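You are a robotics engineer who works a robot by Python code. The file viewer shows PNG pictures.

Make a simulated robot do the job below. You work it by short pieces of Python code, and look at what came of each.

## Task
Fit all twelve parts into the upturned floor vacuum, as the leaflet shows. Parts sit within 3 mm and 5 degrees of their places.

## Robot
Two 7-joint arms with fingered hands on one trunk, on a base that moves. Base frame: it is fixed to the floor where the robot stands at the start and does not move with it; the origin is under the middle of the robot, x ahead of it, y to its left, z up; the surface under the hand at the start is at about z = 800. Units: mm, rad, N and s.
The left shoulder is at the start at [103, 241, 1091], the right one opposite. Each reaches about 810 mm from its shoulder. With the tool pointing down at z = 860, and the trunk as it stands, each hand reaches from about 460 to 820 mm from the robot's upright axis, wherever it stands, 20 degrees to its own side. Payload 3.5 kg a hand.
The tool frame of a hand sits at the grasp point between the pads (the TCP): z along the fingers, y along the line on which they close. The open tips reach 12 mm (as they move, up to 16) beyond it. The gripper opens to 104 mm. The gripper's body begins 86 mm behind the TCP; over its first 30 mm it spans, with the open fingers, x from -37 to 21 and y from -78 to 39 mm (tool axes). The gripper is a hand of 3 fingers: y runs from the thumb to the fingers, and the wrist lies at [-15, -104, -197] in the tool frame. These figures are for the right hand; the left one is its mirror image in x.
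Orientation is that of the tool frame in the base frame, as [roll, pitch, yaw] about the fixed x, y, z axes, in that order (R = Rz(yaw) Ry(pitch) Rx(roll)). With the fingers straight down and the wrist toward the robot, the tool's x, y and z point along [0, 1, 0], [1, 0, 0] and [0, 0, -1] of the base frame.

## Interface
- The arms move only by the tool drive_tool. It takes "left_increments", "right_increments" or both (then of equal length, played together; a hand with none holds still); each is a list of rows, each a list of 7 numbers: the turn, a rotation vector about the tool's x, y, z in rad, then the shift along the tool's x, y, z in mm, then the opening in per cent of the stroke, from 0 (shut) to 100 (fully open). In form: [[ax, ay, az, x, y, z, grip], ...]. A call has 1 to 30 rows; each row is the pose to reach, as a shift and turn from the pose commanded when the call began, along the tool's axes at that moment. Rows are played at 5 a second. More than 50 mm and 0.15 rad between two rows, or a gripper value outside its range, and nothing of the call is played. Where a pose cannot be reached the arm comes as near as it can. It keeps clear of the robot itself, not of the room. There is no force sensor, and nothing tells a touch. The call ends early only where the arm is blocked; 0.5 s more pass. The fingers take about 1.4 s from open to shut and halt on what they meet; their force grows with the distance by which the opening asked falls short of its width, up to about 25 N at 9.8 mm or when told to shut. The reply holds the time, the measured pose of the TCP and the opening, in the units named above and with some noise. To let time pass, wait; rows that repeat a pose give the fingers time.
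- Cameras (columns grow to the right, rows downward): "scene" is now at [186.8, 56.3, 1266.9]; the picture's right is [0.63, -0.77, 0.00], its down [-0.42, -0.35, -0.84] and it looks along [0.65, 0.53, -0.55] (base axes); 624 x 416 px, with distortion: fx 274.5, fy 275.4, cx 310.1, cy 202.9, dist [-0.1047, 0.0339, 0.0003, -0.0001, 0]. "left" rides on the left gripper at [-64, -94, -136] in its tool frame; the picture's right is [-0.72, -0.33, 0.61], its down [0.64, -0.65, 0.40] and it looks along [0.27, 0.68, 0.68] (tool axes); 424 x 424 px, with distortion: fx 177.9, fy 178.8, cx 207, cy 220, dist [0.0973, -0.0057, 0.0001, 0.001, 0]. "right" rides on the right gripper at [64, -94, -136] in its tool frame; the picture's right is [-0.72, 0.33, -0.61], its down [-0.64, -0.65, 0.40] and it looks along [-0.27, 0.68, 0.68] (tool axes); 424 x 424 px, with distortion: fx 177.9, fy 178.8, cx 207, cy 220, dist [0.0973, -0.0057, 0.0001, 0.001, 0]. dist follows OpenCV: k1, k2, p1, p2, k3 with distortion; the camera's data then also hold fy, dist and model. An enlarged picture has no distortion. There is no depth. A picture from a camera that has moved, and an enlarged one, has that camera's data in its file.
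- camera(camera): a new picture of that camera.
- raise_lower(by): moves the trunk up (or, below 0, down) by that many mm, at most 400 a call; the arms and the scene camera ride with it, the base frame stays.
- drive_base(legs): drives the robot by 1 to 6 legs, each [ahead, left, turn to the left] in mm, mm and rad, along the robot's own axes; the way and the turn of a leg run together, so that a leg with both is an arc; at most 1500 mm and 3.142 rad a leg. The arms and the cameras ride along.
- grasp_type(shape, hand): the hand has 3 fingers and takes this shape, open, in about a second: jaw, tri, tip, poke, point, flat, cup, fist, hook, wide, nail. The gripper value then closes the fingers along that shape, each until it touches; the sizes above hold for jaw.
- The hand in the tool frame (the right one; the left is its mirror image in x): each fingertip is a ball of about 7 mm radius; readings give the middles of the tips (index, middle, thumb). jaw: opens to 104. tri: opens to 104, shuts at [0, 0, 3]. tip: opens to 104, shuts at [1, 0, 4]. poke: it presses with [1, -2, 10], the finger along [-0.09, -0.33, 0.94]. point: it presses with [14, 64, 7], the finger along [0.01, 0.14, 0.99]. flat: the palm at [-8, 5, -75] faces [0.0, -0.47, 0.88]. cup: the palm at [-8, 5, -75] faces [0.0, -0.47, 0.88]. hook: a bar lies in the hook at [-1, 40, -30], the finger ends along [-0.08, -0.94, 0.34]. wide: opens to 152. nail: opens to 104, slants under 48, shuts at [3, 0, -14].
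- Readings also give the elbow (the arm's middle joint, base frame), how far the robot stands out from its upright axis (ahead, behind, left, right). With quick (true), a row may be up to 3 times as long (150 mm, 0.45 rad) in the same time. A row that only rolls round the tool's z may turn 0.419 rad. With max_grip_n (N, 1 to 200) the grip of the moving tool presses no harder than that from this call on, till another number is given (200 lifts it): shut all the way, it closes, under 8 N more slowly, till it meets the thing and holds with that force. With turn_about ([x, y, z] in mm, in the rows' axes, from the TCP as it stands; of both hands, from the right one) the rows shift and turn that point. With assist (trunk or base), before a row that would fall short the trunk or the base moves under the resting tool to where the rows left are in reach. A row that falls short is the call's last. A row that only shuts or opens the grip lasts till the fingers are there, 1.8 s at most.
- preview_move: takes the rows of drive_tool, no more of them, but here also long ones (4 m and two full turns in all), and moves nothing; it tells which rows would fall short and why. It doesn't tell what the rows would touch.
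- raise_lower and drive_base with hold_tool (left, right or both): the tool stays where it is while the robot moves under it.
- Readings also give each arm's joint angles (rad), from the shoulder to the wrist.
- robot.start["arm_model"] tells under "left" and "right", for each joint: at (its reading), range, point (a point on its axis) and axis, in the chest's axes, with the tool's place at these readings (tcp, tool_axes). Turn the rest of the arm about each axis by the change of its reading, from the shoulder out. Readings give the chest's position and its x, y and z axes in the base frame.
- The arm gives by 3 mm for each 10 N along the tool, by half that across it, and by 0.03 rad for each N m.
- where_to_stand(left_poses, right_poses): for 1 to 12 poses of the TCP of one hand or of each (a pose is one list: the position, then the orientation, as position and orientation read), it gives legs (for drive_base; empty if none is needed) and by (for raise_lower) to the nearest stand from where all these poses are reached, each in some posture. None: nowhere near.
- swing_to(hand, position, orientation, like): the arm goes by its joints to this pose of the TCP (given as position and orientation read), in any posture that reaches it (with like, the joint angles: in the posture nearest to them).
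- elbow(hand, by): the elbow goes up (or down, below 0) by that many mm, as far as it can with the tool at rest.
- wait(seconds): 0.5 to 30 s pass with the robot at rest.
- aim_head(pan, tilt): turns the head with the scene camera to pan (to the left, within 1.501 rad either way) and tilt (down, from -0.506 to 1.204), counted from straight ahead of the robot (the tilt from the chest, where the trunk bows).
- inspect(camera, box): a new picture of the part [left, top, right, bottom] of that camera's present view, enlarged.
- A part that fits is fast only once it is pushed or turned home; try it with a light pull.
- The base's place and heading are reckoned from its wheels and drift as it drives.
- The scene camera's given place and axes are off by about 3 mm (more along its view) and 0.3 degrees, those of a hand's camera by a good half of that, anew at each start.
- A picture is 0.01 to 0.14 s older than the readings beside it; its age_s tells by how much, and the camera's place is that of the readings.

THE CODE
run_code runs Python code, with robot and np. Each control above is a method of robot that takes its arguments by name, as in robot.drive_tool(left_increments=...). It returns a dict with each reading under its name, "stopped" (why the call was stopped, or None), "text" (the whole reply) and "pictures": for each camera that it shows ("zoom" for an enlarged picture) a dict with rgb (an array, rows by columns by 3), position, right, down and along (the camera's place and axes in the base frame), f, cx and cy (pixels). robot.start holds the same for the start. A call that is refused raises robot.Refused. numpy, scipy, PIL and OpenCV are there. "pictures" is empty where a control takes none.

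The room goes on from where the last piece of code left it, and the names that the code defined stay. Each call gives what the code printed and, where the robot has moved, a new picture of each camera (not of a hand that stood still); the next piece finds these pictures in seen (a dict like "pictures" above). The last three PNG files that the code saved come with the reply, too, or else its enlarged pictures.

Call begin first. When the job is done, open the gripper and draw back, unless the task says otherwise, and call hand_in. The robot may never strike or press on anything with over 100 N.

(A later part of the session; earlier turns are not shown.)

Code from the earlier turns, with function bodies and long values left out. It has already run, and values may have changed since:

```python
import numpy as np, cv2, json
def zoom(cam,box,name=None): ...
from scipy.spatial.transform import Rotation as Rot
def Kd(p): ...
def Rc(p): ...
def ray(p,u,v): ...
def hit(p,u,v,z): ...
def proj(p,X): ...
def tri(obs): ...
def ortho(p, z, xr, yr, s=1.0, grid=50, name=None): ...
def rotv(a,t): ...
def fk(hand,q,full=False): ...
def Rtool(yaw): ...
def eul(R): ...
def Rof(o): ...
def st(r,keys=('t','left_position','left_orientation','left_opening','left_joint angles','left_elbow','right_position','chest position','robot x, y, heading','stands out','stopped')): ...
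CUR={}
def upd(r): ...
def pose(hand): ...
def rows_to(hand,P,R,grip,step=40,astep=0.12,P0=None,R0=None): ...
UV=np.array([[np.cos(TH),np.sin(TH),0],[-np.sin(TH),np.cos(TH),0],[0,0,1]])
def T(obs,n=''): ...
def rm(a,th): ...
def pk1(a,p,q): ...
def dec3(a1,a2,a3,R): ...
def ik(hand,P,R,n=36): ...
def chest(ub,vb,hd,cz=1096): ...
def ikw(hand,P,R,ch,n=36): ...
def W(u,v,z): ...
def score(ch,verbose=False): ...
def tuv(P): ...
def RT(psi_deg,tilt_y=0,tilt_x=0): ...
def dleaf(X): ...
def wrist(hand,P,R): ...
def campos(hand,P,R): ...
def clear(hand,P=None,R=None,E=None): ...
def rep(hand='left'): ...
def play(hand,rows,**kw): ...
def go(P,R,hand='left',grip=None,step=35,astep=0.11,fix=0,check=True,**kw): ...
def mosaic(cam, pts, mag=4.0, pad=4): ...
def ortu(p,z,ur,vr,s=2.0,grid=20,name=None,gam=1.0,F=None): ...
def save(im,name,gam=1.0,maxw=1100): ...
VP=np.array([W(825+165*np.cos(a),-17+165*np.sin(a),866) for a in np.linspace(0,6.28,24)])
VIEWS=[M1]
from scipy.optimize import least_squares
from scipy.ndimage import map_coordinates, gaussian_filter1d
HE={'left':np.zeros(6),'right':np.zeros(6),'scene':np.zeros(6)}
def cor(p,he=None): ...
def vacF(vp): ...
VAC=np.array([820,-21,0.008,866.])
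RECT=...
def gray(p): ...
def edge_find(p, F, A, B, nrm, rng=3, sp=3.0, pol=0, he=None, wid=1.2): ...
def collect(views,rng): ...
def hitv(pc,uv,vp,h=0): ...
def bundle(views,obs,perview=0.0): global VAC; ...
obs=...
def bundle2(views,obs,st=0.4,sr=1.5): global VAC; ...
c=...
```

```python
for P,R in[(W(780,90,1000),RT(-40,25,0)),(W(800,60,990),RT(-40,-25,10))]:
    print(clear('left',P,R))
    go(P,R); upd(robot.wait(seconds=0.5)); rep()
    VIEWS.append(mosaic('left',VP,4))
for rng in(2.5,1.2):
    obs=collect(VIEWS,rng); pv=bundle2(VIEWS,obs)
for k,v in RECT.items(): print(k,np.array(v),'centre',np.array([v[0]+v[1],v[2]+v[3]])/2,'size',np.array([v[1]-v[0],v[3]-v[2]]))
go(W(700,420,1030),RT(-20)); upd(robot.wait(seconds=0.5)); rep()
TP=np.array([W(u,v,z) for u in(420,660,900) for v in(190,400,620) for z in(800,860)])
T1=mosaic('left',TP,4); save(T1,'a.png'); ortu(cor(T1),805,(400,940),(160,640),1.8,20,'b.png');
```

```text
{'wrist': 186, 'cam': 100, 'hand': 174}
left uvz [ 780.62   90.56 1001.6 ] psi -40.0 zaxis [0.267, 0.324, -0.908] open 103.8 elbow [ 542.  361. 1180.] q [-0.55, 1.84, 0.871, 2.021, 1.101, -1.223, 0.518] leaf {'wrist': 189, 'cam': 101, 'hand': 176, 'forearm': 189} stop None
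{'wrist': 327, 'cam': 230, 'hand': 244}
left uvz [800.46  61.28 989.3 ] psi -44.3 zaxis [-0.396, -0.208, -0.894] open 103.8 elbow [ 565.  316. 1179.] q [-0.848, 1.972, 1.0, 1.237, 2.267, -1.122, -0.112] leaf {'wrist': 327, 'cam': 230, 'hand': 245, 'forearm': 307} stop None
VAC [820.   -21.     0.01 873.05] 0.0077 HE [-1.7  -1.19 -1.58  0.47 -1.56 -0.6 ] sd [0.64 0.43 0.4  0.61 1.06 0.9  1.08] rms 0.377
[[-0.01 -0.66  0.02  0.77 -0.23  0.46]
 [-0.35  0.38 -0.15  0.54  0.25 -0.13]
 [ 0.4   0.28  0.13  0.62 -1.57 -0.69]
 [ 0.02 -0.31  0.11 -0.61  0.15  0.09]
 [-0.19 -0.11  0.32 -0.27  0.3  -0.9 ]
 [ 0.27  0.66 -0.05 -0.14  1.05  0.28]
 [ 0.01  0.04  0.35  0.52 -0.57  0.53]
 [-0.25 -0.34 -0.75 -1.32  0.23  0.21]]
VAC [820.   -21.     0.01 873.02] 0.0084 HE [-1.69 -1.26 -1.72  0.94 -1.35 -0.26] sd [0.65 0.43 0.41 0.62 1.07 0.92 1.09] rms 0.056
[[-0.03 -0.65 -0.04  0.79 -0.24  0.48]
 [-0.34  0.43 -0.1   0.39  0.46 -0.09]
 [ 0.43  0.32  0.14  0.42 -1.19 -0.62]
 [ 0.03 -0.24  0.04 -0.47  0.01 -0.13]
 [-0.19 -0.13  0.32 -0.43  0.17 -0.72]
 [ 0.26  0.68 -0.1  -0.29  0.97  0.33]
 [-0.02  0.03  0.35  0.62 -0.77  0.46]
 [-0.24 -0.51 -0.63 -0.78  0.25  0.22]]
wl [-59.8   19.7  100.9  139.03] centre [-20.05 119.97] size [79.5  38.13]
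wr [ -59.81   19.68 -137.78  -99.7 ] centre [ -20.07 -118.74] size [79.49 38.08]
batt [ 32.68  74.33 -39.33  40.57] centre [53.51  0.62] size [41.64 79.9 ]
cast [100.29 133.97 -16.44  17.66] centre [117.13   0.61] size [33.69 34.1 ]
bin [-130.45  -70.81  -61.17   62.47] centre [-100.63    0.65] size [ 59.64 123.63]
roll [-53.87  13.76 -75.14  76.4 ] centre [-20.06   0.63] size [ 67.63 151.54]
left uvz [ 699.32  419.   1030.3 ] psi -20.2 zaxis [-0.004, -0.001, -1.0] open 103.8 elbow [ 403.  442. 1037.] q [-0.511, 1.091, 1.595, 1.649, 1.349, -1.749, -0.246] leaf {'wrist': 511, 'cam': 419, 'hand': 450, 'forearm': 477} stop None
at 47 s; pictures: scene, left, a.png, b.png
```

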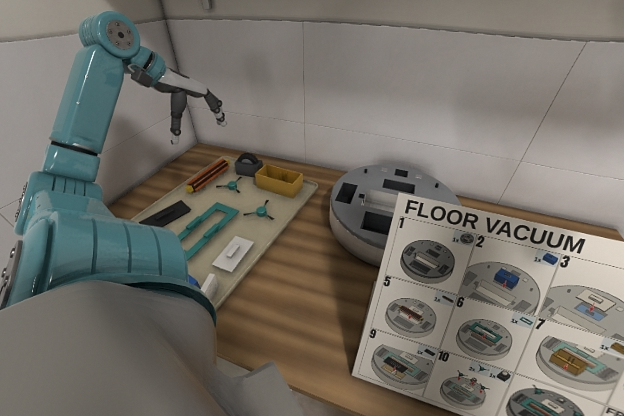

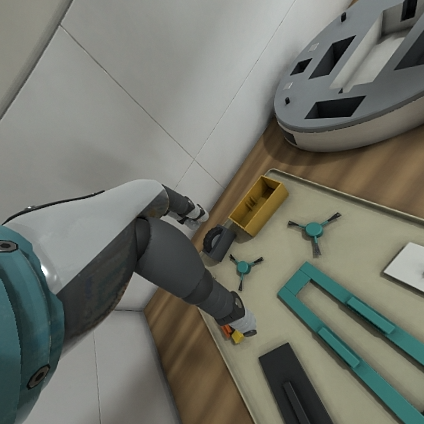

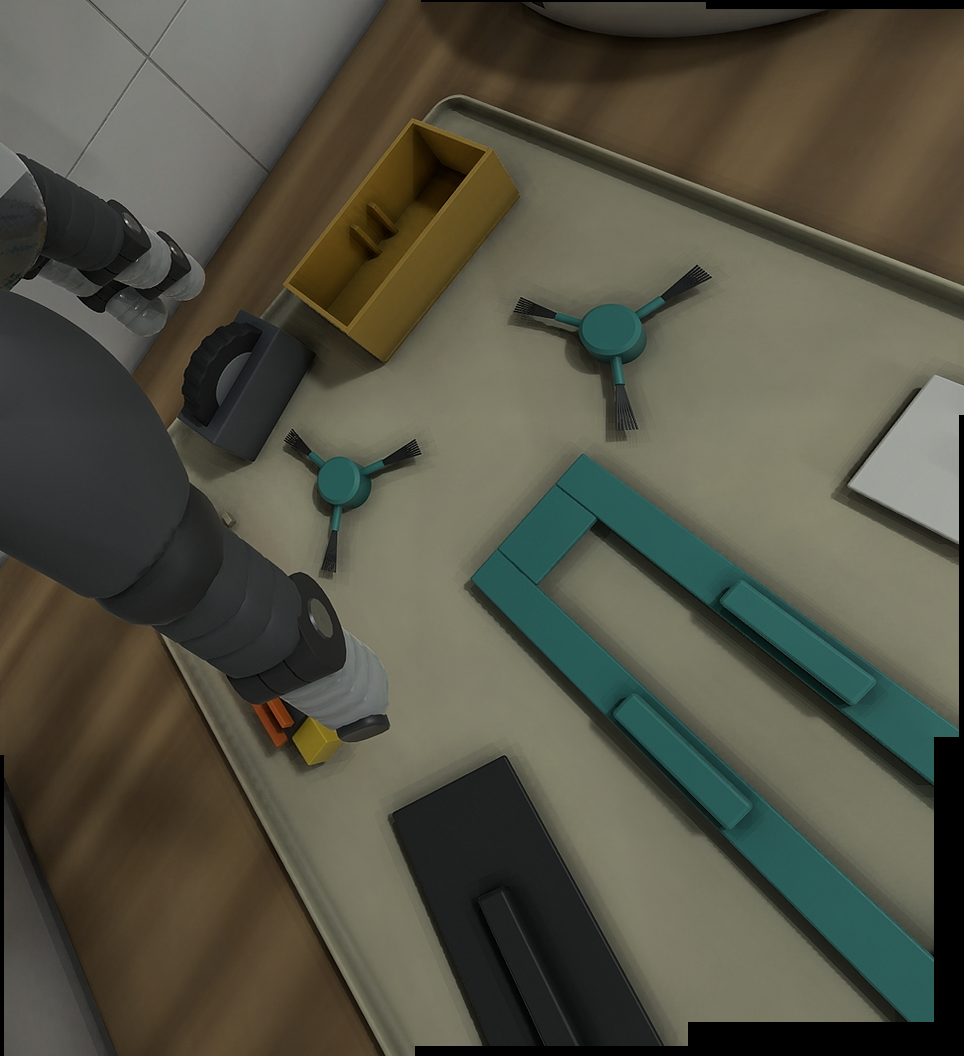

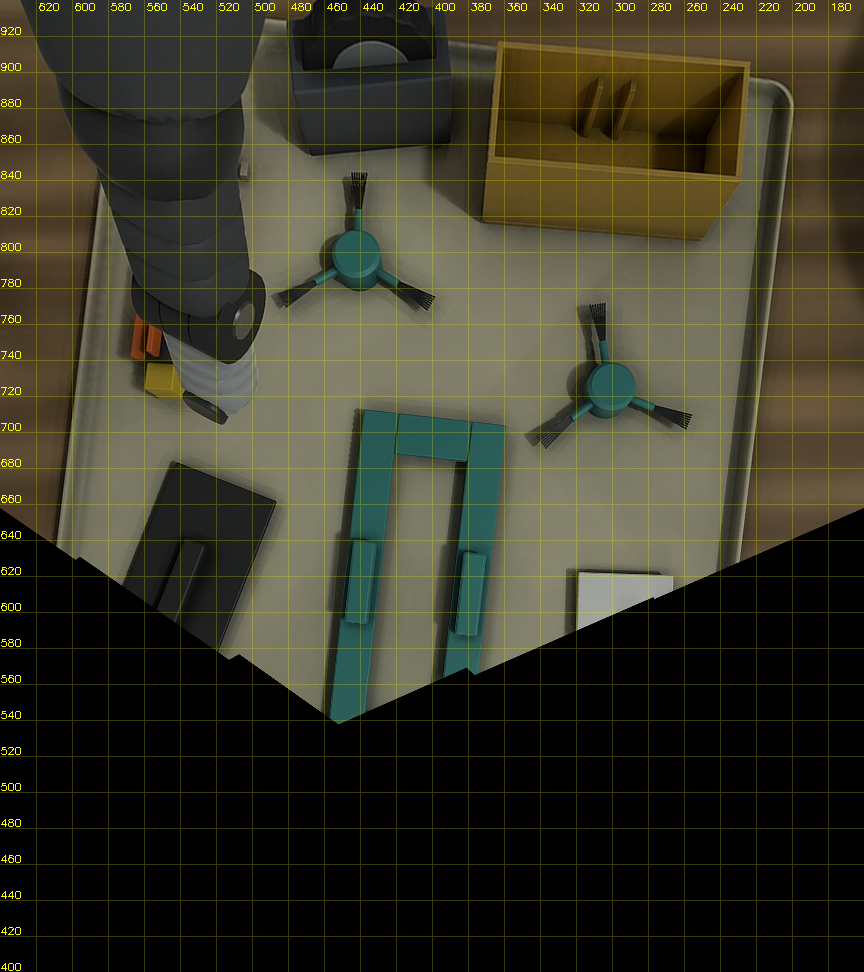

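```python
go(W(560,400,980),RT(-85)); upd(robot.wait(seconds=0.5)); rep()
TPn=np.array([W(u,v,z) for u in(420,550,680) for v in(230,400,620) for z in(800,860)])
T2=mosaic('left',TPn,4); save(T2,'a.png')
go(W(540,480,970),RT(-30)); upd(robot.wait(seconds=0.5)); rep()
T3=mosaic('left',TPn,4); save(T3,'b.png')
```

```text
left uvz [561.14 398.23 979.5 ] psi -84.6 zaxis [0.0, -0.001, -1.0] open 103.8 elbow [ 325.  458. 1041.] q [-0.867, 0.881, 1.689, 1.698, 2.0, -1.974, -1.213] leaf {'wrist': 530, 'cam': 511, 'hand': 413, 'forearm': 513} stop None
left uvz [538.77 481.79 968.9 ] psi -30.1 zaxis [0.008, 0.0, -1.0] open 103.8 elbow [ 241.  444. 1019.] q [-0.864, 0.586, 1.826, 1.794, 1.693, -1.688, -0.691] leaf {'wrist': 583, 'cam': 511, 'hand': 496, 'forearm': 532} stop None
b.png scaled 0.855
at 53 s; pictures: scene, left, a.png, b.png
```

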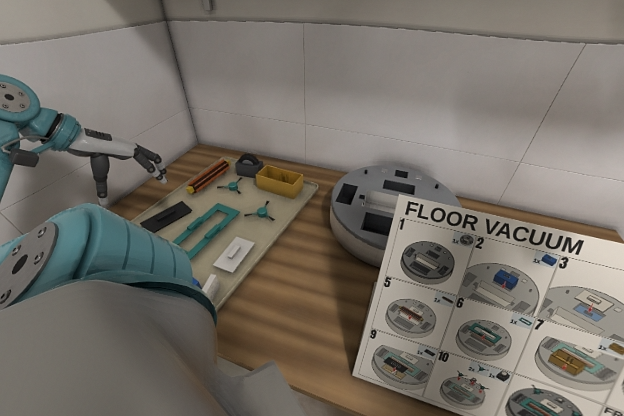

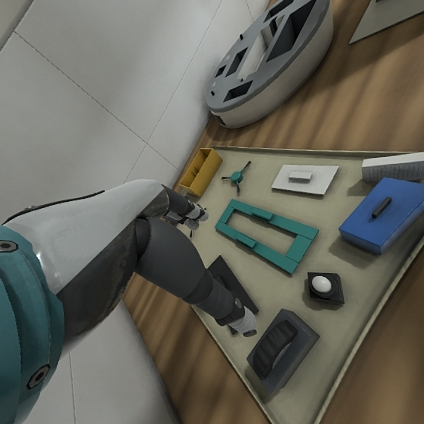

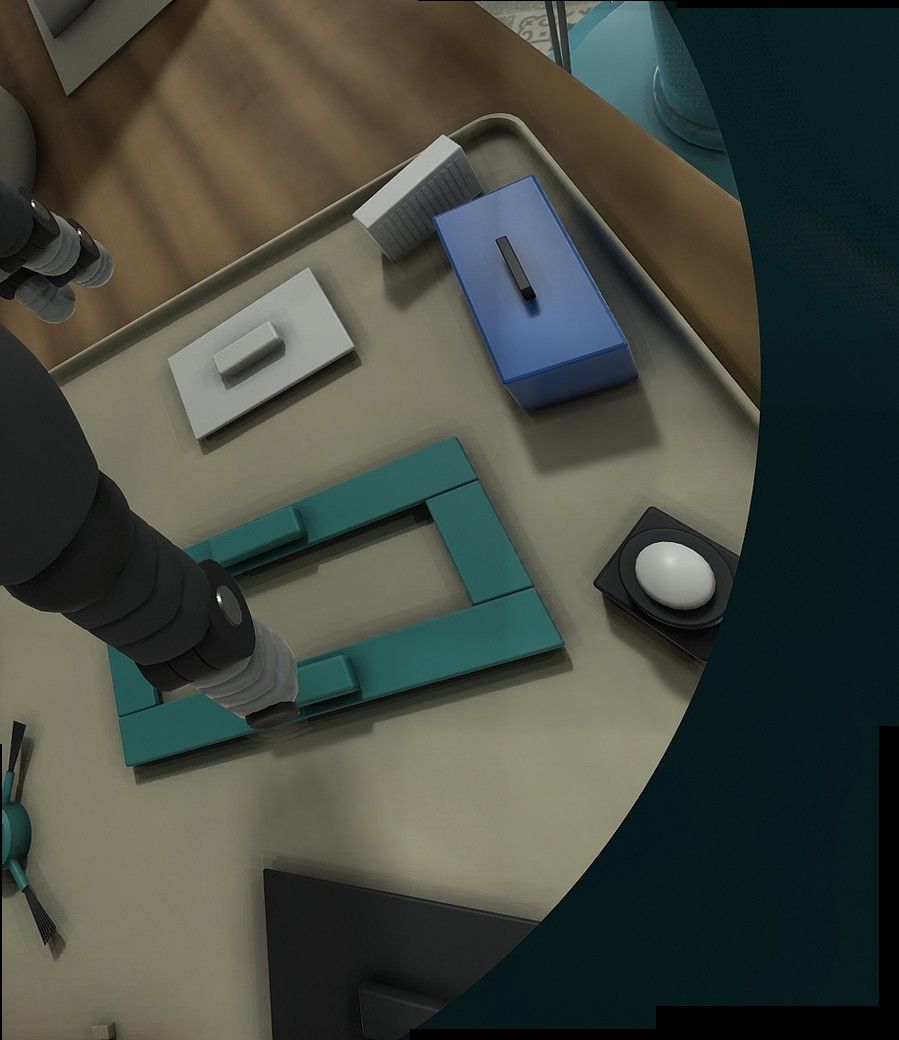

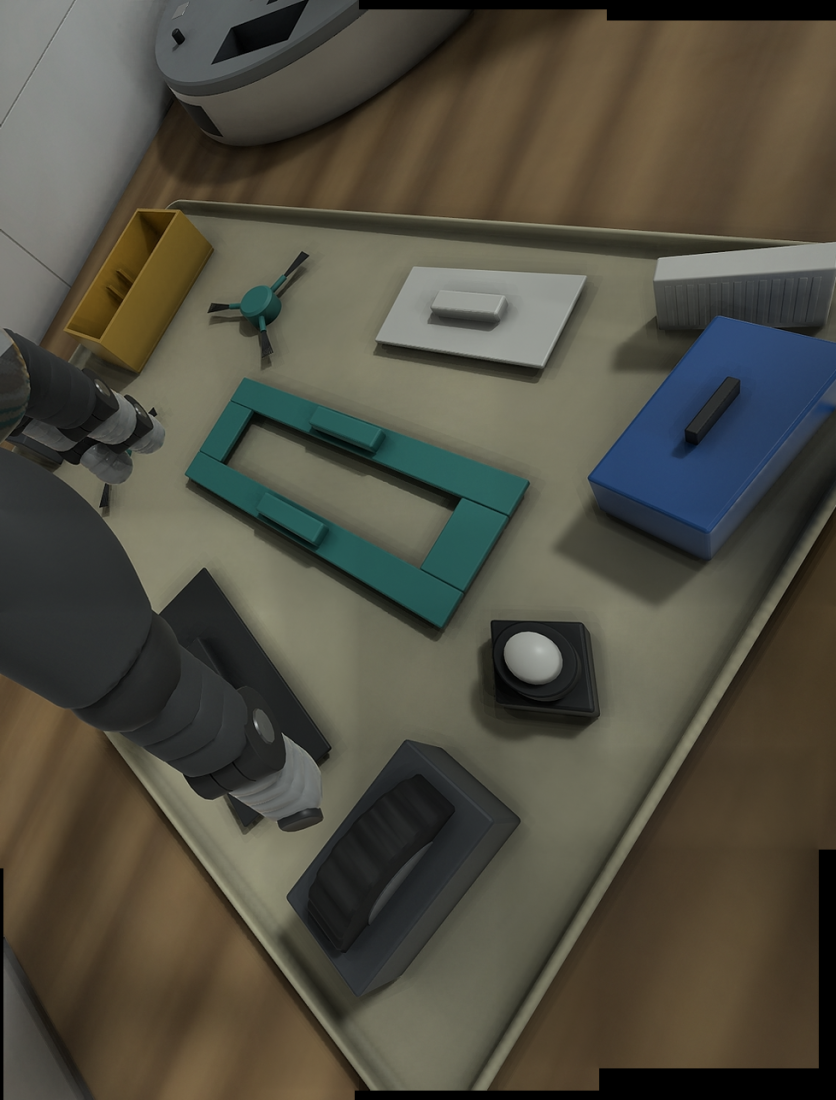

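```python
c1,c2,c3=cor(T1),cor(T2),cor(T3)
s3=1100/max(T3['rgb'].shape[:2])
def TT(n,*o):
    ob=[]
    for p,u,v in o:
        if p is c3: u,v=(u+.5)/s3-.5,(v+.5)/s3-.5
        ob.append((p,u,v))
    X,e=tri(ob); print(n,tuv(X),e); return tuv(X)
a=TT('batt top',(c2,434,216),(c3,720,316));b=TT('batt top',(c2,504,382),(c3,588,480));c=TT('batt top',(c2,628,343),(c3,709,531));TT('batt bot',(c2,638,377),(c3,709,560))
print(np.linalg.norm(a-b),np.linalg.norm(b-c))
for x,y in zip([(496,239),(507,236),(536,293),(523,296)],[(728,376),(740,379),(697,434),(685,431)]): TT('bh',(c2,*x),(c3,*y))
for x,y in zip([(167,359),(308,268),(355,348),(199,438)],[(412,267),(587,276),(542,366),(375,341)]): TT('cov',(c2,*x),(c3,*y))
for x,y in zip([(213,353),(270,322),(281,336),(221,369)],[(436,290),(505,294),(499,312),(431,308)]): TT('covh',(c2,*x),(c3,*y))
for x,y in zip([(457,436),(564,647),(127,766)],[(529,482),(442,626),(185,472)]): TT('frame',(c2,*x),(c3,*y))
TT('frame',(c1,583,454),(c3,244,378));TT('frame',(c1,472,579),(c3,185,472),(c2,127,766))
TT('filter',(c2,353,215),(c3,657,258));TT('filter',(c2,370,230),(c3,654,281));TT('filter bot',(c2,396,261),(c3,657,326))
TT('caster',(c2,651,507),(c3,584,622));TT('caster',(c2,594,584),(c3,491,620));TT('ball',(c2,675,575),(c3,533,657))
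TT('bin',(c1,413,120),(c3,138,209));TT('bin',(c1,490,149),(c3,179,210));TT('bin',(c1,347,333),(c3,103,344));TT('bin',(c1,285,285),(c3,65,328));TT('bin bot',(c1,520,196),(c3,214,249));TT('bin bot',(c1,385,361),(c3,136,372))
TT('lid',(c1,506,756),(c3,205,568),(c2,264,869))
TT('brush',(c1,609,329),(c3,257,300))
```

```text
batt top [468.79 306.71 842.33] [1.0, 1.0]
batt top [487.13 381.98 842.74] [1.3, 1.3]
batt top [449.   390.34 842.81] [0.6, 0.6]
batt bot [449.32 390.08 806.83] [0.6, 0.6]
77.47685601854376 39.03819098338657
bh [458.41 337.37 853.23] [0.7, 0.7]
bh [455.01 338.63 853.67] [0.4, 0.4]
bh [460.46 360.82 850.08] [0.6, 0.6]
bh [464.18 359.18 848.58] [0.1, 0.1]
cov [616.33 271.21 818.25] [1.2, 1.2]
cov [527.68 271.19 813.53] [0.9, 0.9]
cov [528.98 323.25 815.06] [0.4, 0.4]
cov [614.68 323.57 821.67] [1.1, 1.1]
covh [584.25 298.2  837.65] [1.4, 1.4]
covh [555.88 291.05 823.74] [0.1, 0.1]
covh [554.   302.51 825.59] [0.2, 0.2]
covh [585.5  305.53 832.64] [1.8, 1.8]
frame [513.28 381.17 817.65] [0.9, 0.9]
frame [523.73 455.86 811.77] [0.1, 0.1]
frame [706.92 434.6  816.11] [0.2, 0.2]
frame [700.69 359.91 813.03] [0.3, 0.3]
frame [707.37 435.08 816.07] [1.2, 0.5, 0.8]
filter [494.38 284.65 846.48] [0.7, 0.7]
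filter [492.52 294.73 844.57] [0.3, 0.3]
filter bot [491.97 298.18 816.95] [0.5, 0.5]
caster [474.98 431.66 820.31] [0.4, 0.4]
caster [503.35 445.38 824.39] [0.6, 0.6]
ball [482.55 453.12 835.43] [0.5, 0.5]
bin [862.42 246.1  852.69] [0.8, 0.8]
bin [808.05 249.71 852.02] [0.8, 0.8]
bin [819.14 370.57 847.98] [1.3, 1.3]
bin [869.12 366.16 855.47] [1.2, 1.2]
bin bot [806.2  250.43 804.41] [0.6, 0.6]
bin bot [815.13 371.79 808.94] [0.4, 0.4]
lid [659.03 483.76 812.87] [0.9, 0.8, 1.4]
brush [720.74 302.55 816.53] [1.1, 1.1]
at 53 s; pictures: none, as the robot has not moved
```

```python
def box_edges(lo,hi):
    E=[]
    for ax in range(3):
        o=[i for i in range(3) if i!=ax]
        for s0 in(0,1):
            for s1 in(0,1):
                A=np.zeros(3);A[o[0]]=(lo,hi)[s0][o[0]];A[o[1]]=(lo,hi)[s1][o[1]];B=A.copy();A[ax]=lo[ax];B[ax]=hi[ax]
                n0=np.zeros(3);n0[o[0]]=2*s0-1;n1=np.zeros(3);n1[o[1]]=2*s1-1
                E.append((A,B,n0,n1))
    return E
def bx(cx,cy,z0,L,Wd,H): return (np.array([cx-L/2,cy-Wd/2,z0]),np.array([cx+L/2,cy+Wd/2,z0+H]))
def partpose(q):
    # part frame (x = long axis, z up) in the base frame
    R=UV.T@Rot.from_euler('xyz',np.radians([q.get('rx',0),q.get('ry',0),q['yaw']])).as_matrix()
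    return W(q['u'],q['v'],q['z']),R
def occl(boxes,c,X):
    m=np.zeros(len(X),bool); D=X-c; D[np.abs(D)<1e-9]=1e-9
    for lo,hi in boxes:
        t0=(lo+.15-c)/D;t1=(hi-.15-c)/D; a=np.minimum(t0,t1).max(1);b=np.maximum(t0,t1).min(1); m|=(a<b)&(a<1)
    return m
def samples(model,q,pc,sp=2.5):
    m=model(q); P,R=partpose(q); c=R.T@(pc['position']-P); out=[]
    for i,(A,B,n0,n1) in enumerate(alledges(m)):
        if n0 is not None:
            v=(c-A)/np.linalg.norm(c-A)
            if max(v@n0,v@n1)<0.02: continue
        Ln=np.linalg.norm(B-A); s=np.arange(1.2,Ln-1.1,sp)/Ln if Ln>2.6 else np.array([.5])
        X=A+(B-A)*s[:,None]; s=s[~occl(m['boxes']+m.get('occ',[]),c,X)]
        if len(s): out.append((i,s))
    return out
def alledges(m):
    return [e for b in m['boxes'] for e in box_edges(*b)]+[(np.array(a,float),np.array(b,float),None,None) for a,b in m.get('segs',[])]
def imf(p):
    if 'lg' not in p: p['lg']=cv2.GaussianBlur(np.sqrt(p['rgb'].astype(np.float32)+4)*22,(0,0),0.7)
    return p['lg']
def findedges(model,q,p,rng,thr=3.0,mask=None):
    pc=p['pc']; P,R=partpose(q); E=alledges(model(q)); g=imf(p); H,Wd=g.shape[:2]; out=[]
    for i,s in samples(model,q,pc):
        A,B=P+R@E[i][0],P+R@E[i][1]; X=A+(B-A)*s[:,None]; uv=proj(pc,X); ab=proj(pc,[A,B]); e=ab[1]-ab[0]
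        if np.linalg.norm(e)<4: continue
        e/=np.linalg.norm(e); n=np.array([-e[1],e[0]]); pxmm=pc['f']/((X.mean(0)-pc['position'])@pc['along']); rp=max(2.0,rng*pxmm); ts=np.arange(-rp-2,rp+2.01,0.5)
        G=uv[:,None,None,:]+ts[None,:,None,None]*n+np.array([-2,-1,0,1,2])[None,None,:,None]*e
        ok=(G[...,0].min((1,2))>2)&(G[...,1].min((1,2))>2)&(G[...,0].max((1,2))<Wd-3)&(G[...,1].max((1,2))<H-3)
        if p.get('mask') is not None:
            ok&=~p['mask'][np.clip(uv[:,1].astype(int),0,H-1),np.clip(uv[:,0].astype(int),0,Wd-1)]
        if not ok.any(): continue
        G=G[ok]; pr=np.stack([map_coordinates(g[...,k],[G[...,1],G[...,0]],order=1) for k in range(3)],-1).mean(2)
        gr=np.linalg.norm(gaussian_filter1d(pr,1.2,axis=1,order=1)*2,axis=2)/1.732
        pts=[]
        for row,u0 in zip(gr,uv[ok]):
            sc=row*np.exp(-.5*(ts/(rp*.8))**2); pk=[j for j in range(4,len(ts)-4) if row[j]>=row[j-1] and row[j]>row[j+1] and row[j]>thr]
            if not pk: continue
            j=max(pk,key=lambda j:sc[j]); t=ts[j]+0.25*(row[j-1]-row[j+1])/(row[j-1]-2*row[j]+row[j+1]-1e-9); pts.append(u0+t*n)
        if pts: out.append((i,np.array(pts),pxmm))
    return out
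def fit(model,q,free,views,rngs=(3,1.5,.8,.6),prior=None,pv=0.0,thr=3.0,verbose=True):
    q=dict(q); q0=dict(q); prior=prior or {}; nv=len(views); e=np.zeros((nv,3))
    for p in views: p['pc0']=p.get('loc') or cor({k:p[k] for k in('f','cx','cy','position','right','down','along','cam')}); p['pc']=p['pc0']
    for rng in rngs:
        ob=[findedges(model,q,p,rng,thr) for p in views]
        def res(x):
            qq=dict(q);qq.update(zip(free,x)); P,R=partpose(qq);E=alledges(model(qq)); out=[]; ee=x[len(free):].reshape(-1,3) if pv else e
            EA=np.array([z[0] for z in E])@R.T+P;EB=np.array([z[1] for z in E])@R.T+P
            for p,o,de in zip(views,ob,ee):
                a=proj(p['pc0'],EA-de);b=proj(p['pc0'],EB-de)
                for i,pts,pxmm in o:
                    t=b[i]-a[i];t/=np.linalg.norm(t); out.append(((pts-a[i])@np.array([-t[1],t[0]]))/pxmm)
            out=np.concatenate(out); res.r=out; sc=max(rng/4,.15)
            out=np.sign(out)*sc*np.sqrt(np.log1p((out/sc)**2))/0.4
            return np.r_[out,[(qq[k]-q0[k])/prior.get(k,30) for k in free],(ee.ravel()/pv if pv else [])]
        s=least_squares(res,np.r_[[q[k] for k in free],e.ravel() if pv else []],max_nfev=25); res(s.x)
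        q.update(zip(free,map(float,s.x)))
        if pv:
            e=s.x[len(free):].reshape(-1,3)
            for p,de in zip(views,e): p['pc']=dict(p['pc0'],position=p['pc0']['position']+de)
    sd=np.sqrt(np.diag(np.linalg.pinv(s.jac.T@s.jac)))
    if verbose: print(' '.join('%s=%.2f(%.2f)'%(k,q[k],x) for k,x in zip(free,sd)),'| n',len(res.r),'mad %.2f'%np.median(np.abs(res.r)),('pv',e.round(1).tolist()) if pv else '')
    return q
def overlay(model,q,p,size=420,pad=25,gam=0.75,extra=None):
    pc=p.get('pc') or cor(p); P,R=partpose(q); E=alledges(model(q))
    allp=proj(pc,np.array([z[k] for z in E for k in(0,1)])@R.T+P); lo=allp.min(0)-pad;hi=allp.max(0)+pad; c=(lo+hi)/2; s=size/(hi-lo).max()
    M=np.array([[s,0,size/2-s*c[0]],[0,s,size/2-s*c[1]]]); im=cv2.warpAffine(p['rgb'],M,(size,size),flags=cv2.INTER_CUBIC); im=(255*(im/255.)**gam).astype(np.uint8)
    for i,t in samples(model,q,pc,1.6):
        X=(E[i][0]+(E[i][1]-E[i][0])*t[:,None])@R.T+P
        for uv in proj(pc,X)*s+M[:,2]:
            x,y=int(round(uv[0])),int(round(uv[1]))
            if 0<=x<size and 0<=y<size: im[y,x]=(255,40,255)
    return im
def show(model,q,views,name='a.png',size=420,**kw): save(np.hstack([overlay(model,q,p,size,**kw) for p in views]),name,maxw=1500)
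def m_batt(q): return {'boxes':[bx(0,0,0,q['L'],q['W'],q['H']),bx(0,0,q['H'],q['hl'],q['hw'],q['hh'])]}
Q={}
Q['batt']=dict(u=459,v=348.5,z=806.5,yaw=76.5,L=77.5,W=39,H=36,hl=23,hw=4,hh=9)
Q['batt']=fit(m_batt,Q['batt'],list(Q['batt']),[T2,T3],pv=0.3)
show(m_batt,Q['batt'],[T2,T3],size=520)
```

```text
u=459.24(0.22) v=350.12(0.88) z=808.89(2.01) yaw=76.62(0.10) L=75.07(0.51) W=38.59(0.27) H=37.48(0.44) hl=22.90(0.37) hw=3.67(0.14) hh=9.47(0.35) | n 347 mad 0.10 ('pv', [[-0.3, 0.6, -0.2], [0.3, -0.6, 0.2]])
at 53 s; pictures: a.png
```

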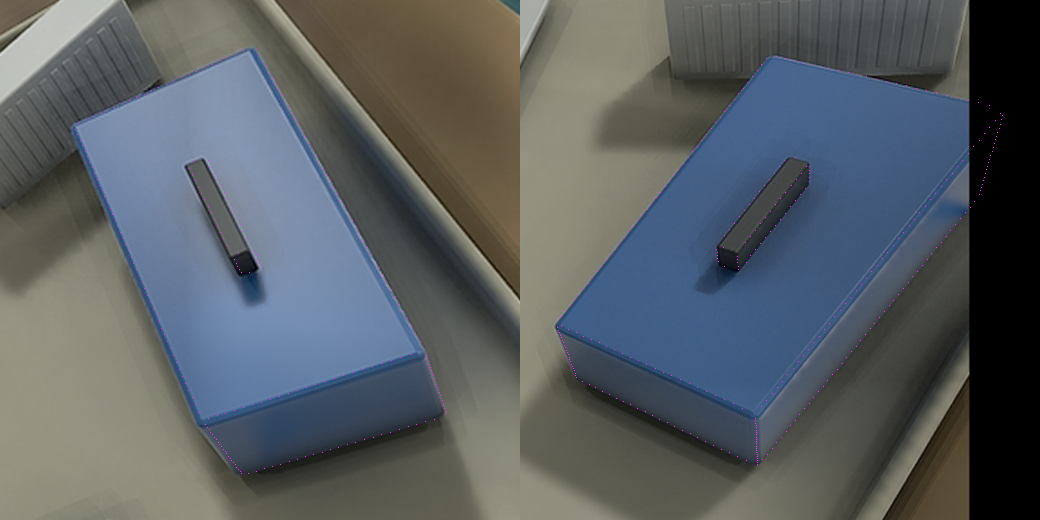

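```python
def chnow(): return np.array(CUR['chest position']),np.array(CUR['chest axes']).T
def margin(P,R,ch=None,hand='left',n=36):
    s=ikw(hand,P,R,ch or chnow(),n); s=[x for x in s if x[1][4]>-0.8 and x[1][0]<1.9]
    if not s: return None
    b=max(s,key=lambda x:x[0]); return round(b[0],2),b[1].round(2).tolist(),tuv(b[2]).round().tolist()
print(margin(W(640,340,990),RT(60)),margin(W(800,420,980),RT(60)),margin(W(800,430,980),RT(-60)),margin(W(780,540,970),RT(0)))
go(W(660,420,990),RT(10)); rep()
go(W(640,350,990),RT(60)); upd(robot.wait(seconds=0.5)); rep()
T4=mosaic('left',TP,4); save(T4,'a.png')
go(W(800,430,980),RT(60)); upd(robot.wait(seconds=0.5)); rep()
TPf=np.array([W(u,v,z) for u in(680,800,920) for v in(230,400,600) for z in(800,870)])
T5=mosaic('left',TPf,4); save(T5,'b.png')
```

```text
(np.float64(0.19), [1.8, -0.17, 1.35, 2.32, 1.73, 1.16, 2.57], [547.0, -18.0, 1143.0]) (np.float64(0.65), [0.5, 1.91, -0.54, 1.52, 1.25, -1.33, 1.56], [468.0, 411.0, 1219.0]) (np.float64(0.41), [-0.62, 1.7, 0.82, 0.45, 2.25, -1.58, -1.46], [522.0, 384.0, 1154.0]) (np.float64(0.67), [1.75, 1.89, -1.41, 1.03, 1.69, -1.08, -0.31], [417.0, 453.0, 1134.0])
left uvz [662.62 417.18 990.9 ] psi 10.3 zaxis [-0.005, 0.002, -1.0] open 103.8 elbow [ 321.  459. 1039.] q [-0.834, 0.871, 1.63, 2.037, 1.168, -1.566, 0.405] leaf {'wrist': 446, 'cam': 357, 'hand': 431, 'forearm': 446} stop None
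left uvz [638.08 351.78 988.8 ] psi 59.6 zaxis [-0.002, -0.004, -1.0] open 103.8 elbow [ 381.  460. 1104.] q [-1.107, 1.131, 1.592, 2.306, 1.0, -2.011, 1.695] leaf {'wrist': 310, 'cam': 269, 'hand': 310, 'forearm': 310} stop None
a.png scaled 0.837
left uvz [799.15 432.9  985.5 ] psi 60.1 zaxis [0.001, 0.005, -1.0] open 103.8 elbow [ 472.  422. 1122.] q [-0.932, 1.447, 1.363, 1.496, 0.85, -1.674, 1.326] leaf {'wrist': 413, 'cam': 408, 'hand': 413, 'forearm': 406} stop None
at 60 s; pictures: scene, left, a.png, b.png
```

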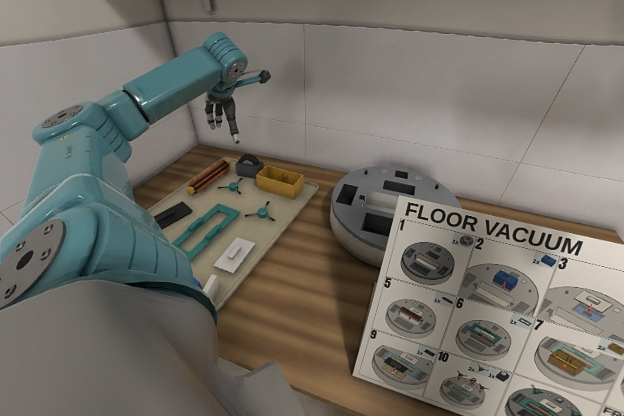

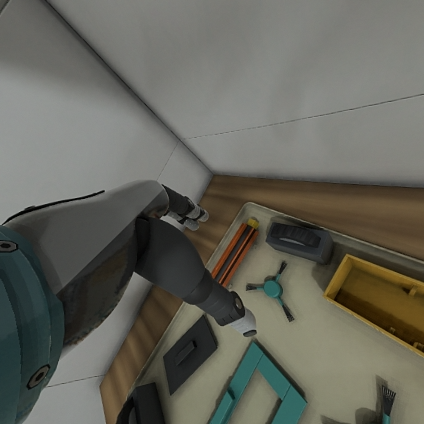

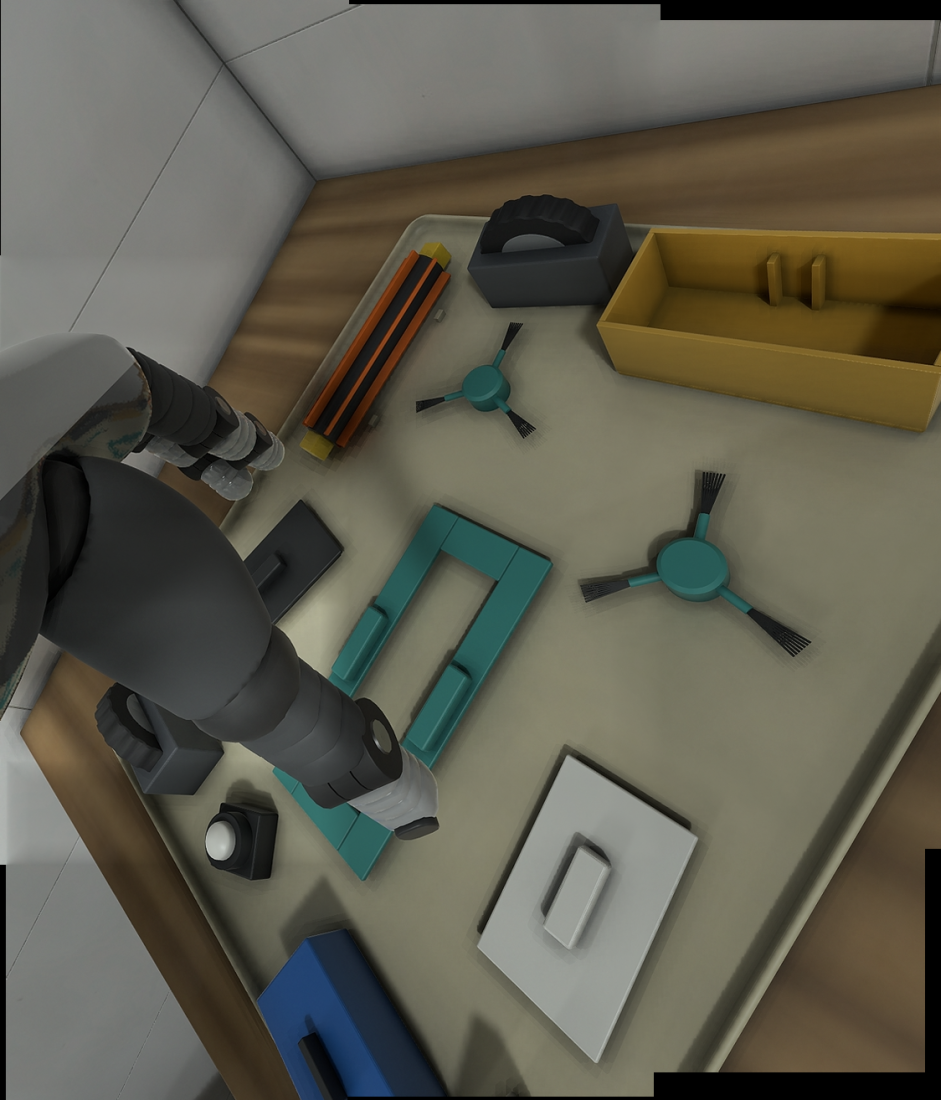

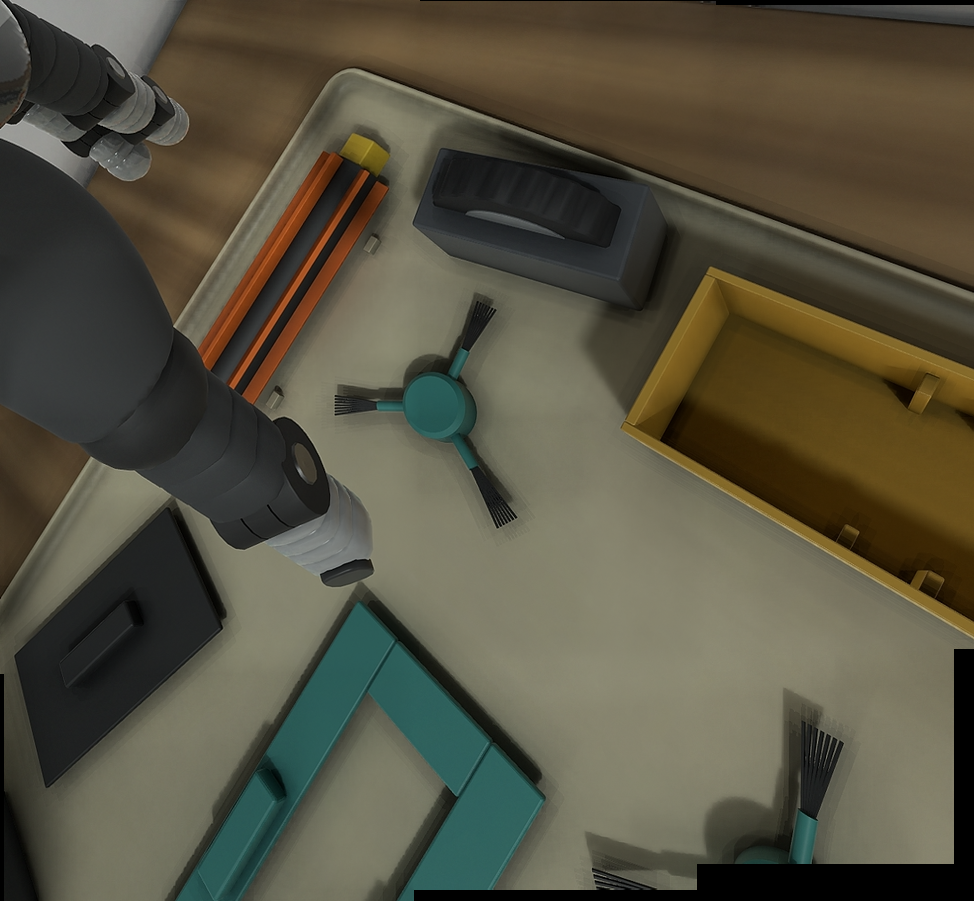

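```python
go(W(780,540,970),RT(-5)); upd(robot.wait(seconds=0.5)); rep()
T6=mosaic('left',TPf,4); save(T6,'a.png',maxw=800)
go(W(820,400,980),RT(-45)); upd(robot.wait(seconds=0.5)); rep()
T7=mosaic('left',TPf,4)
# mask of the open hand in the left camera (polygon in the plain picture)
HANDPOLY=np.array([(0,215),(60,196),(135,176),(166,178),(200,196),(214,214),(200,238),(180,232),(215,275),(243,292),(260,325),(250,342),(222,330),(190,308),(135,278),(100,330),(60,424),(0,424)],float)
def setmask(p,poly=HANDPOLY):
    b=p['base']; pts=[]
    for a,c in zip(poly,np.roll(poly,-1,0)):
        for t in np.linspace(0,1,5,endpoint=False):
            w=Rc(b)@ray(b,*(a+(c-a)*t)); pts.append([w[0]/w[2]*p['f']+p['cx'],w[1]/w[2]*p['f']+p['cy']])
    m=np.zeros(p['rgb'].shape[:2],np.uint8); cv2.fillPoly(m,[np.array(pts).astype(np.int32)],1); m|=cv2.dilate((p['rgb'].max(2)==0).astype(np.uint8),np.ones((9,9),np.uint8)); p['mask']=m>0
TV=[T1,T2,T3,T4,T5,T6,T7]
for p in TV: setmask(p)
Q['batt']=fit(m_batt,Q['batt'],list(Q['batt']),[T2,T3,T4],pv=0.3)
def m_bin(q):
    L,Wd,H,t=q['L'],q['W'],q['H'],q['t']
    a,b=L/2-t,Wd/2-t
    return {'boxes':[bx(0,0,0,L,Wd,H)],'segs':[((-a,-b,H),(a,-b,H)),((-a,b,H),(a,b,H)),((-a,-b,H),(-a,b,H)),((a,-b,H),(a,b,H))]}
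Q['bin']=dict(u=839,v=308.5,z=806,yaw=85.5,L=121,W=56,H=45,t=2.5)
Q['bin']=fit(m_bin,Q['bin'],list(Q['bin']),[T1,T3,T4,T5,T7],pv=0.3)
show(m_bin,Q['bin'],[T1,T4,T7],'b.png',size=480)
def m_plate(q): return {'boxes':[bx(0,0,0,q['L'],q['W'],q['H']),bx(0,0,q['H'],q['hl'],q['hw'],q['hh'])]}
Q['cov']=dict(u=572,v=297,z=812,yaw=0,L=88,W=52,H=2.5,hl=32,hw=11,hh=9)
Q['cov']=fit(m_plate,Q['cov'],list(Q['cov']),[T2,T3,T4],rngs=(4,3,1.5,.8,.6),pv=0.3)
show(m_plate,Q['cov'],[T2,T3,T4],'c.png',size=480)
```

```text
left uvz [781.7  538.85 966.6 ] psi -4.9 zaxis [0.0, -0.005, -1.0] open 103.8 elbow [ 437.  440. 1087.] q [-0.712, 1.283, 1.478, 0.96, 1.379, -1.312, -0.452] leaf {'wrist': 595, 'cam': 510, 'hand': 585, 'forearm': 474} stop None
a.png scaled 0.565
left uvz [814.89 400.67 977.8 ] psi -45.2 zaxis [0.005, 0.005, -1.0] open 103.8 elbow [ 487.  416. 1116.] q [-0.642, 1.492, 1.176, 0.922, 1.834, -1.403, -0.929] leaf {'wrist': 539, 'cam': 456, 'hand': 484, 'forearm': 443} stop None
u=459.66(0.19) v=347.88(0.23) z=805.46(0.47) yaw=76.72(0.08) L=77.27(0.21) W=40.29(0.10) H=35.31(0.31) hl=24.24(0.36) hw=3.64(0.13) hh=11.57(0.39) | n 423 mad 0.12 ('pv', [[0.0, 0.7, -0.3], [0.2, -0.5, 0.2], [-0.2, -0.3, 0.0]])
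u=840.24(0.24) v=307.66(0.15) z=802.80(0.35) yaw=85.28(0.03) L=122.98(0.14) W=55.93(0.08) H=48.50(0.09) t=2.83(0.04) | n 1425 mad 0.07 ('pv', [[0.2, -0.9, 0.2], [-0.1, 0.5, -0.5], [0.6, 0.1, 0.6], [-0.6, -0.3, -0.2], [-0.1, 0.6, -0.0]])
u=574.42(0.19) v=294.85(0.22) z=812.34(0.42) yaw=-2.08(0.05) L=91.64(0.14) W=52.60(0.10) H=0.08(0.14) hl=34.95(0.21) hw=11.50(0.13) hh=9.65(0.15) | n 683 mad 0.06 ('pv', [[0.1, 1.1, -0.7], [0.3, -0.6, 0.3], [-0.5, -0.5, 0.4]])
at 65 s; pictures: scene, left, a.png, b.png, c.png
```

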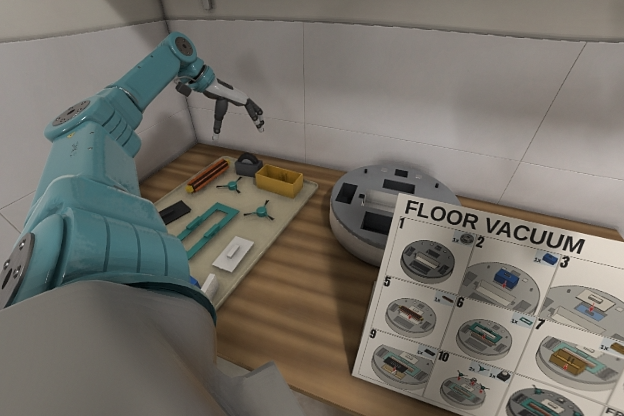

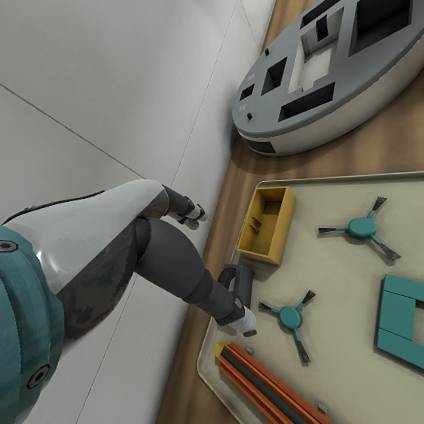

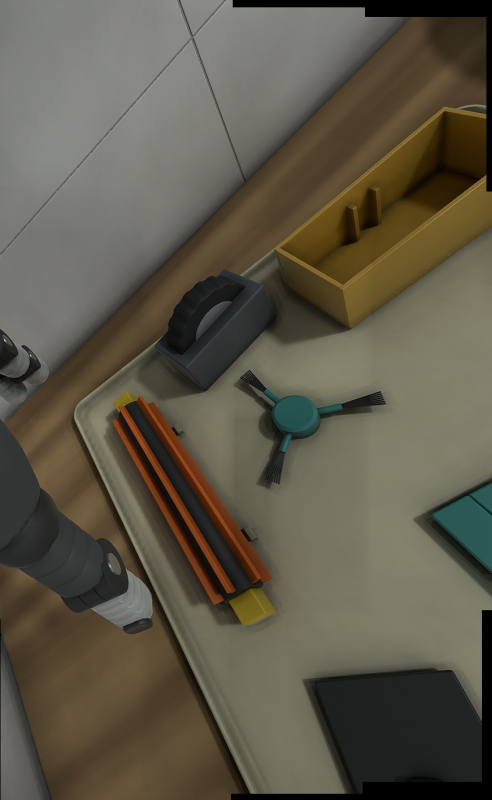

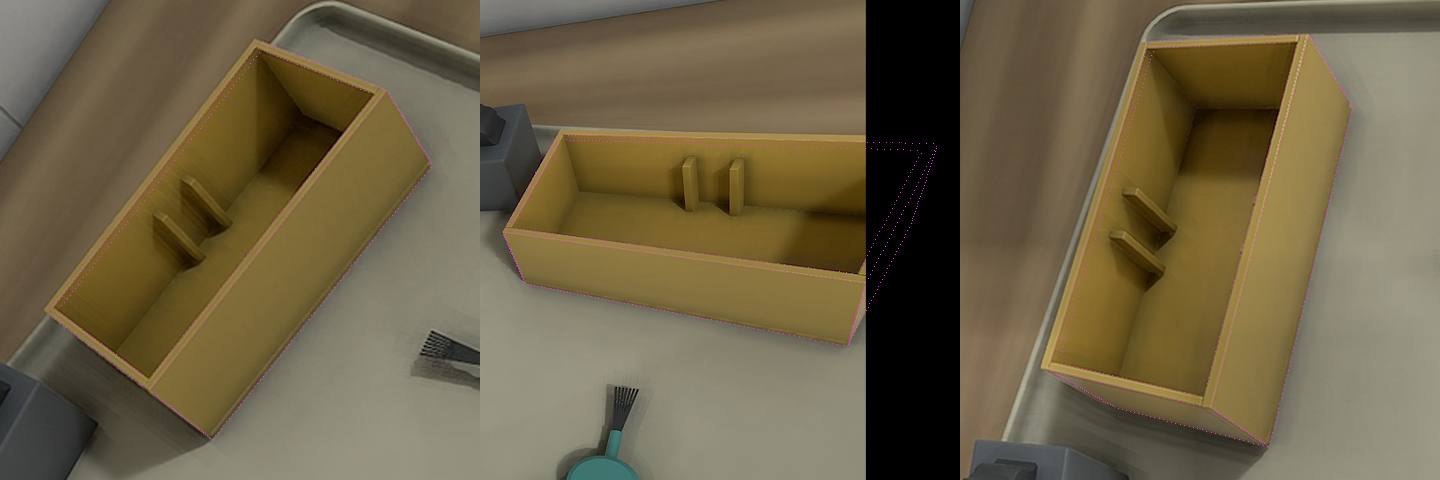

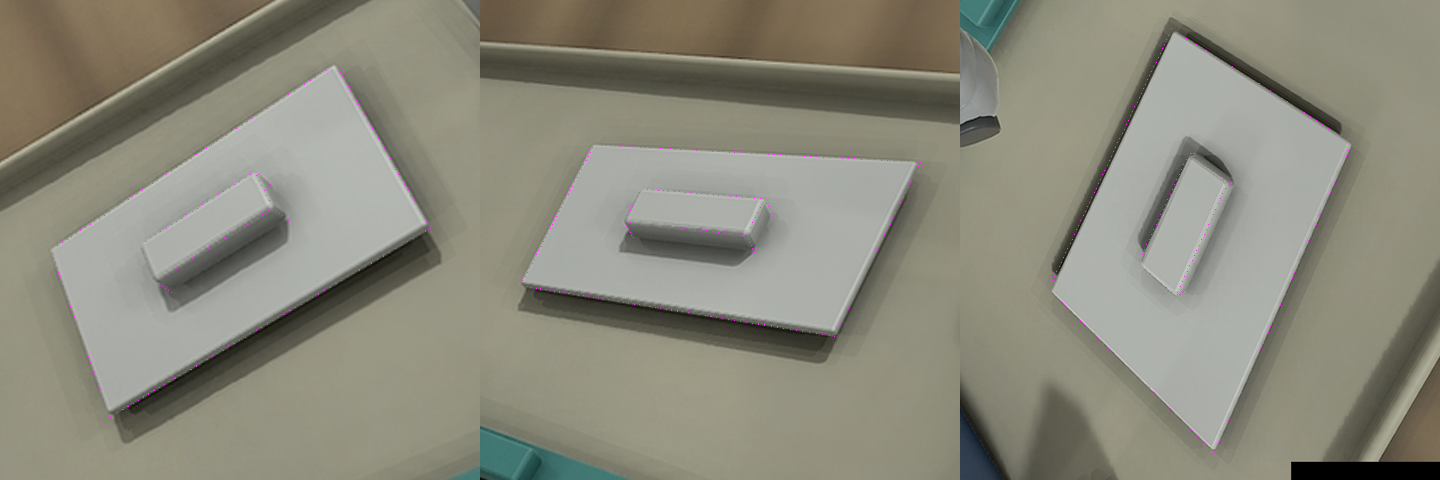

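```python
def planeimg(pc,O,ex,ey,xr,yr,s=4,gam=0.5,grid=10,stretch=False):
    xs=xr[0]+np.arange(int((xr[1]-xr[0])*s))/s; ys=yr[1]-np.arange(int((yr[1]-yr[0])*s))/s
    X,Y=np.meshgrid(xs,ys); uv=proj(pc,np.array(O)+X.reshape(-1,1)*np.array(ex)+Y.reshape(-1,1)*np.array(ey)).astype(np.float32)
    im=cv2.remap(pc['rgb'],uv[:,0].reshape(X.shape),uv[:,1].reshape(X.shape),cv2.INTER_CUBIC)
    im=(im/255.)**gam
    if stretch: lo,hi=np.percentile(im,[1,stretch]); im=np.clip((im-lo)/(hi-lo),0,1)
    im=(255*im).astype(np.uint8)
    if grid:
        for y in np.arange(np.ceil(yr[0]/grid)*grid,yr[1],grid):
            r=int(round((yr[1]-y)*s)); im[r:r+1,::4]=(255,255,0); cv2.putText(im,'%d'%y,(0,r-2),0,.35,(255,255,0),1)
        for x in np.arange(np.ceil(xr[0]/grid)*grid,xr[1],grid):
            c=int(round((x-xr[0])*s)); im[::4,c:c+1]=(255,255,0); cv2.putText(im,'%d'%x,(c+2,10),0,.35,(255,255,0),1)
    return im
VL=[cor(p,HE['left']+e) for p,e in zip(VIEWS,pv)]
F=vacF(VAC); ea=F([1,0,0])-F([0,0,0]); eb=F([0,1,0])-F([0,0,0]); ez=np.array([0,0,1.])
ims=[]
for k,vi in[('batt',2),('wl',0),('wr',2),('cast',2),('bin',0),('roll',2)]:
    a0,a1,b0,b1=RECT[k]
    ims.append(planeimg(VL[vi],F([a1,(b0+b1)/2,0]),-eb,ez,(-25,25),(-70,6),4,0.5,10,75))
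save(np.hstack(ims),'a.png',maxw=1300)
a0,a1,b0,b1=RECT['roll']
save(np.hstack([planeimg(VL[vi],F([(a0+a1)/2,b,0]),ea,ez,(-40,40),(-55,6),6,0.7,10) for vi,b in[(0,b0),(2,b1)]]),'b.png')
save(np.hstack([ortu(VL[vi],0,(-60,20),(-100,100),3,10,F=lambda X:F(X)) for vi in(0,3)]),'c.png',maxw=1300)
```

```text
at 65 s; pictures: a.png, b.png, c.png
```

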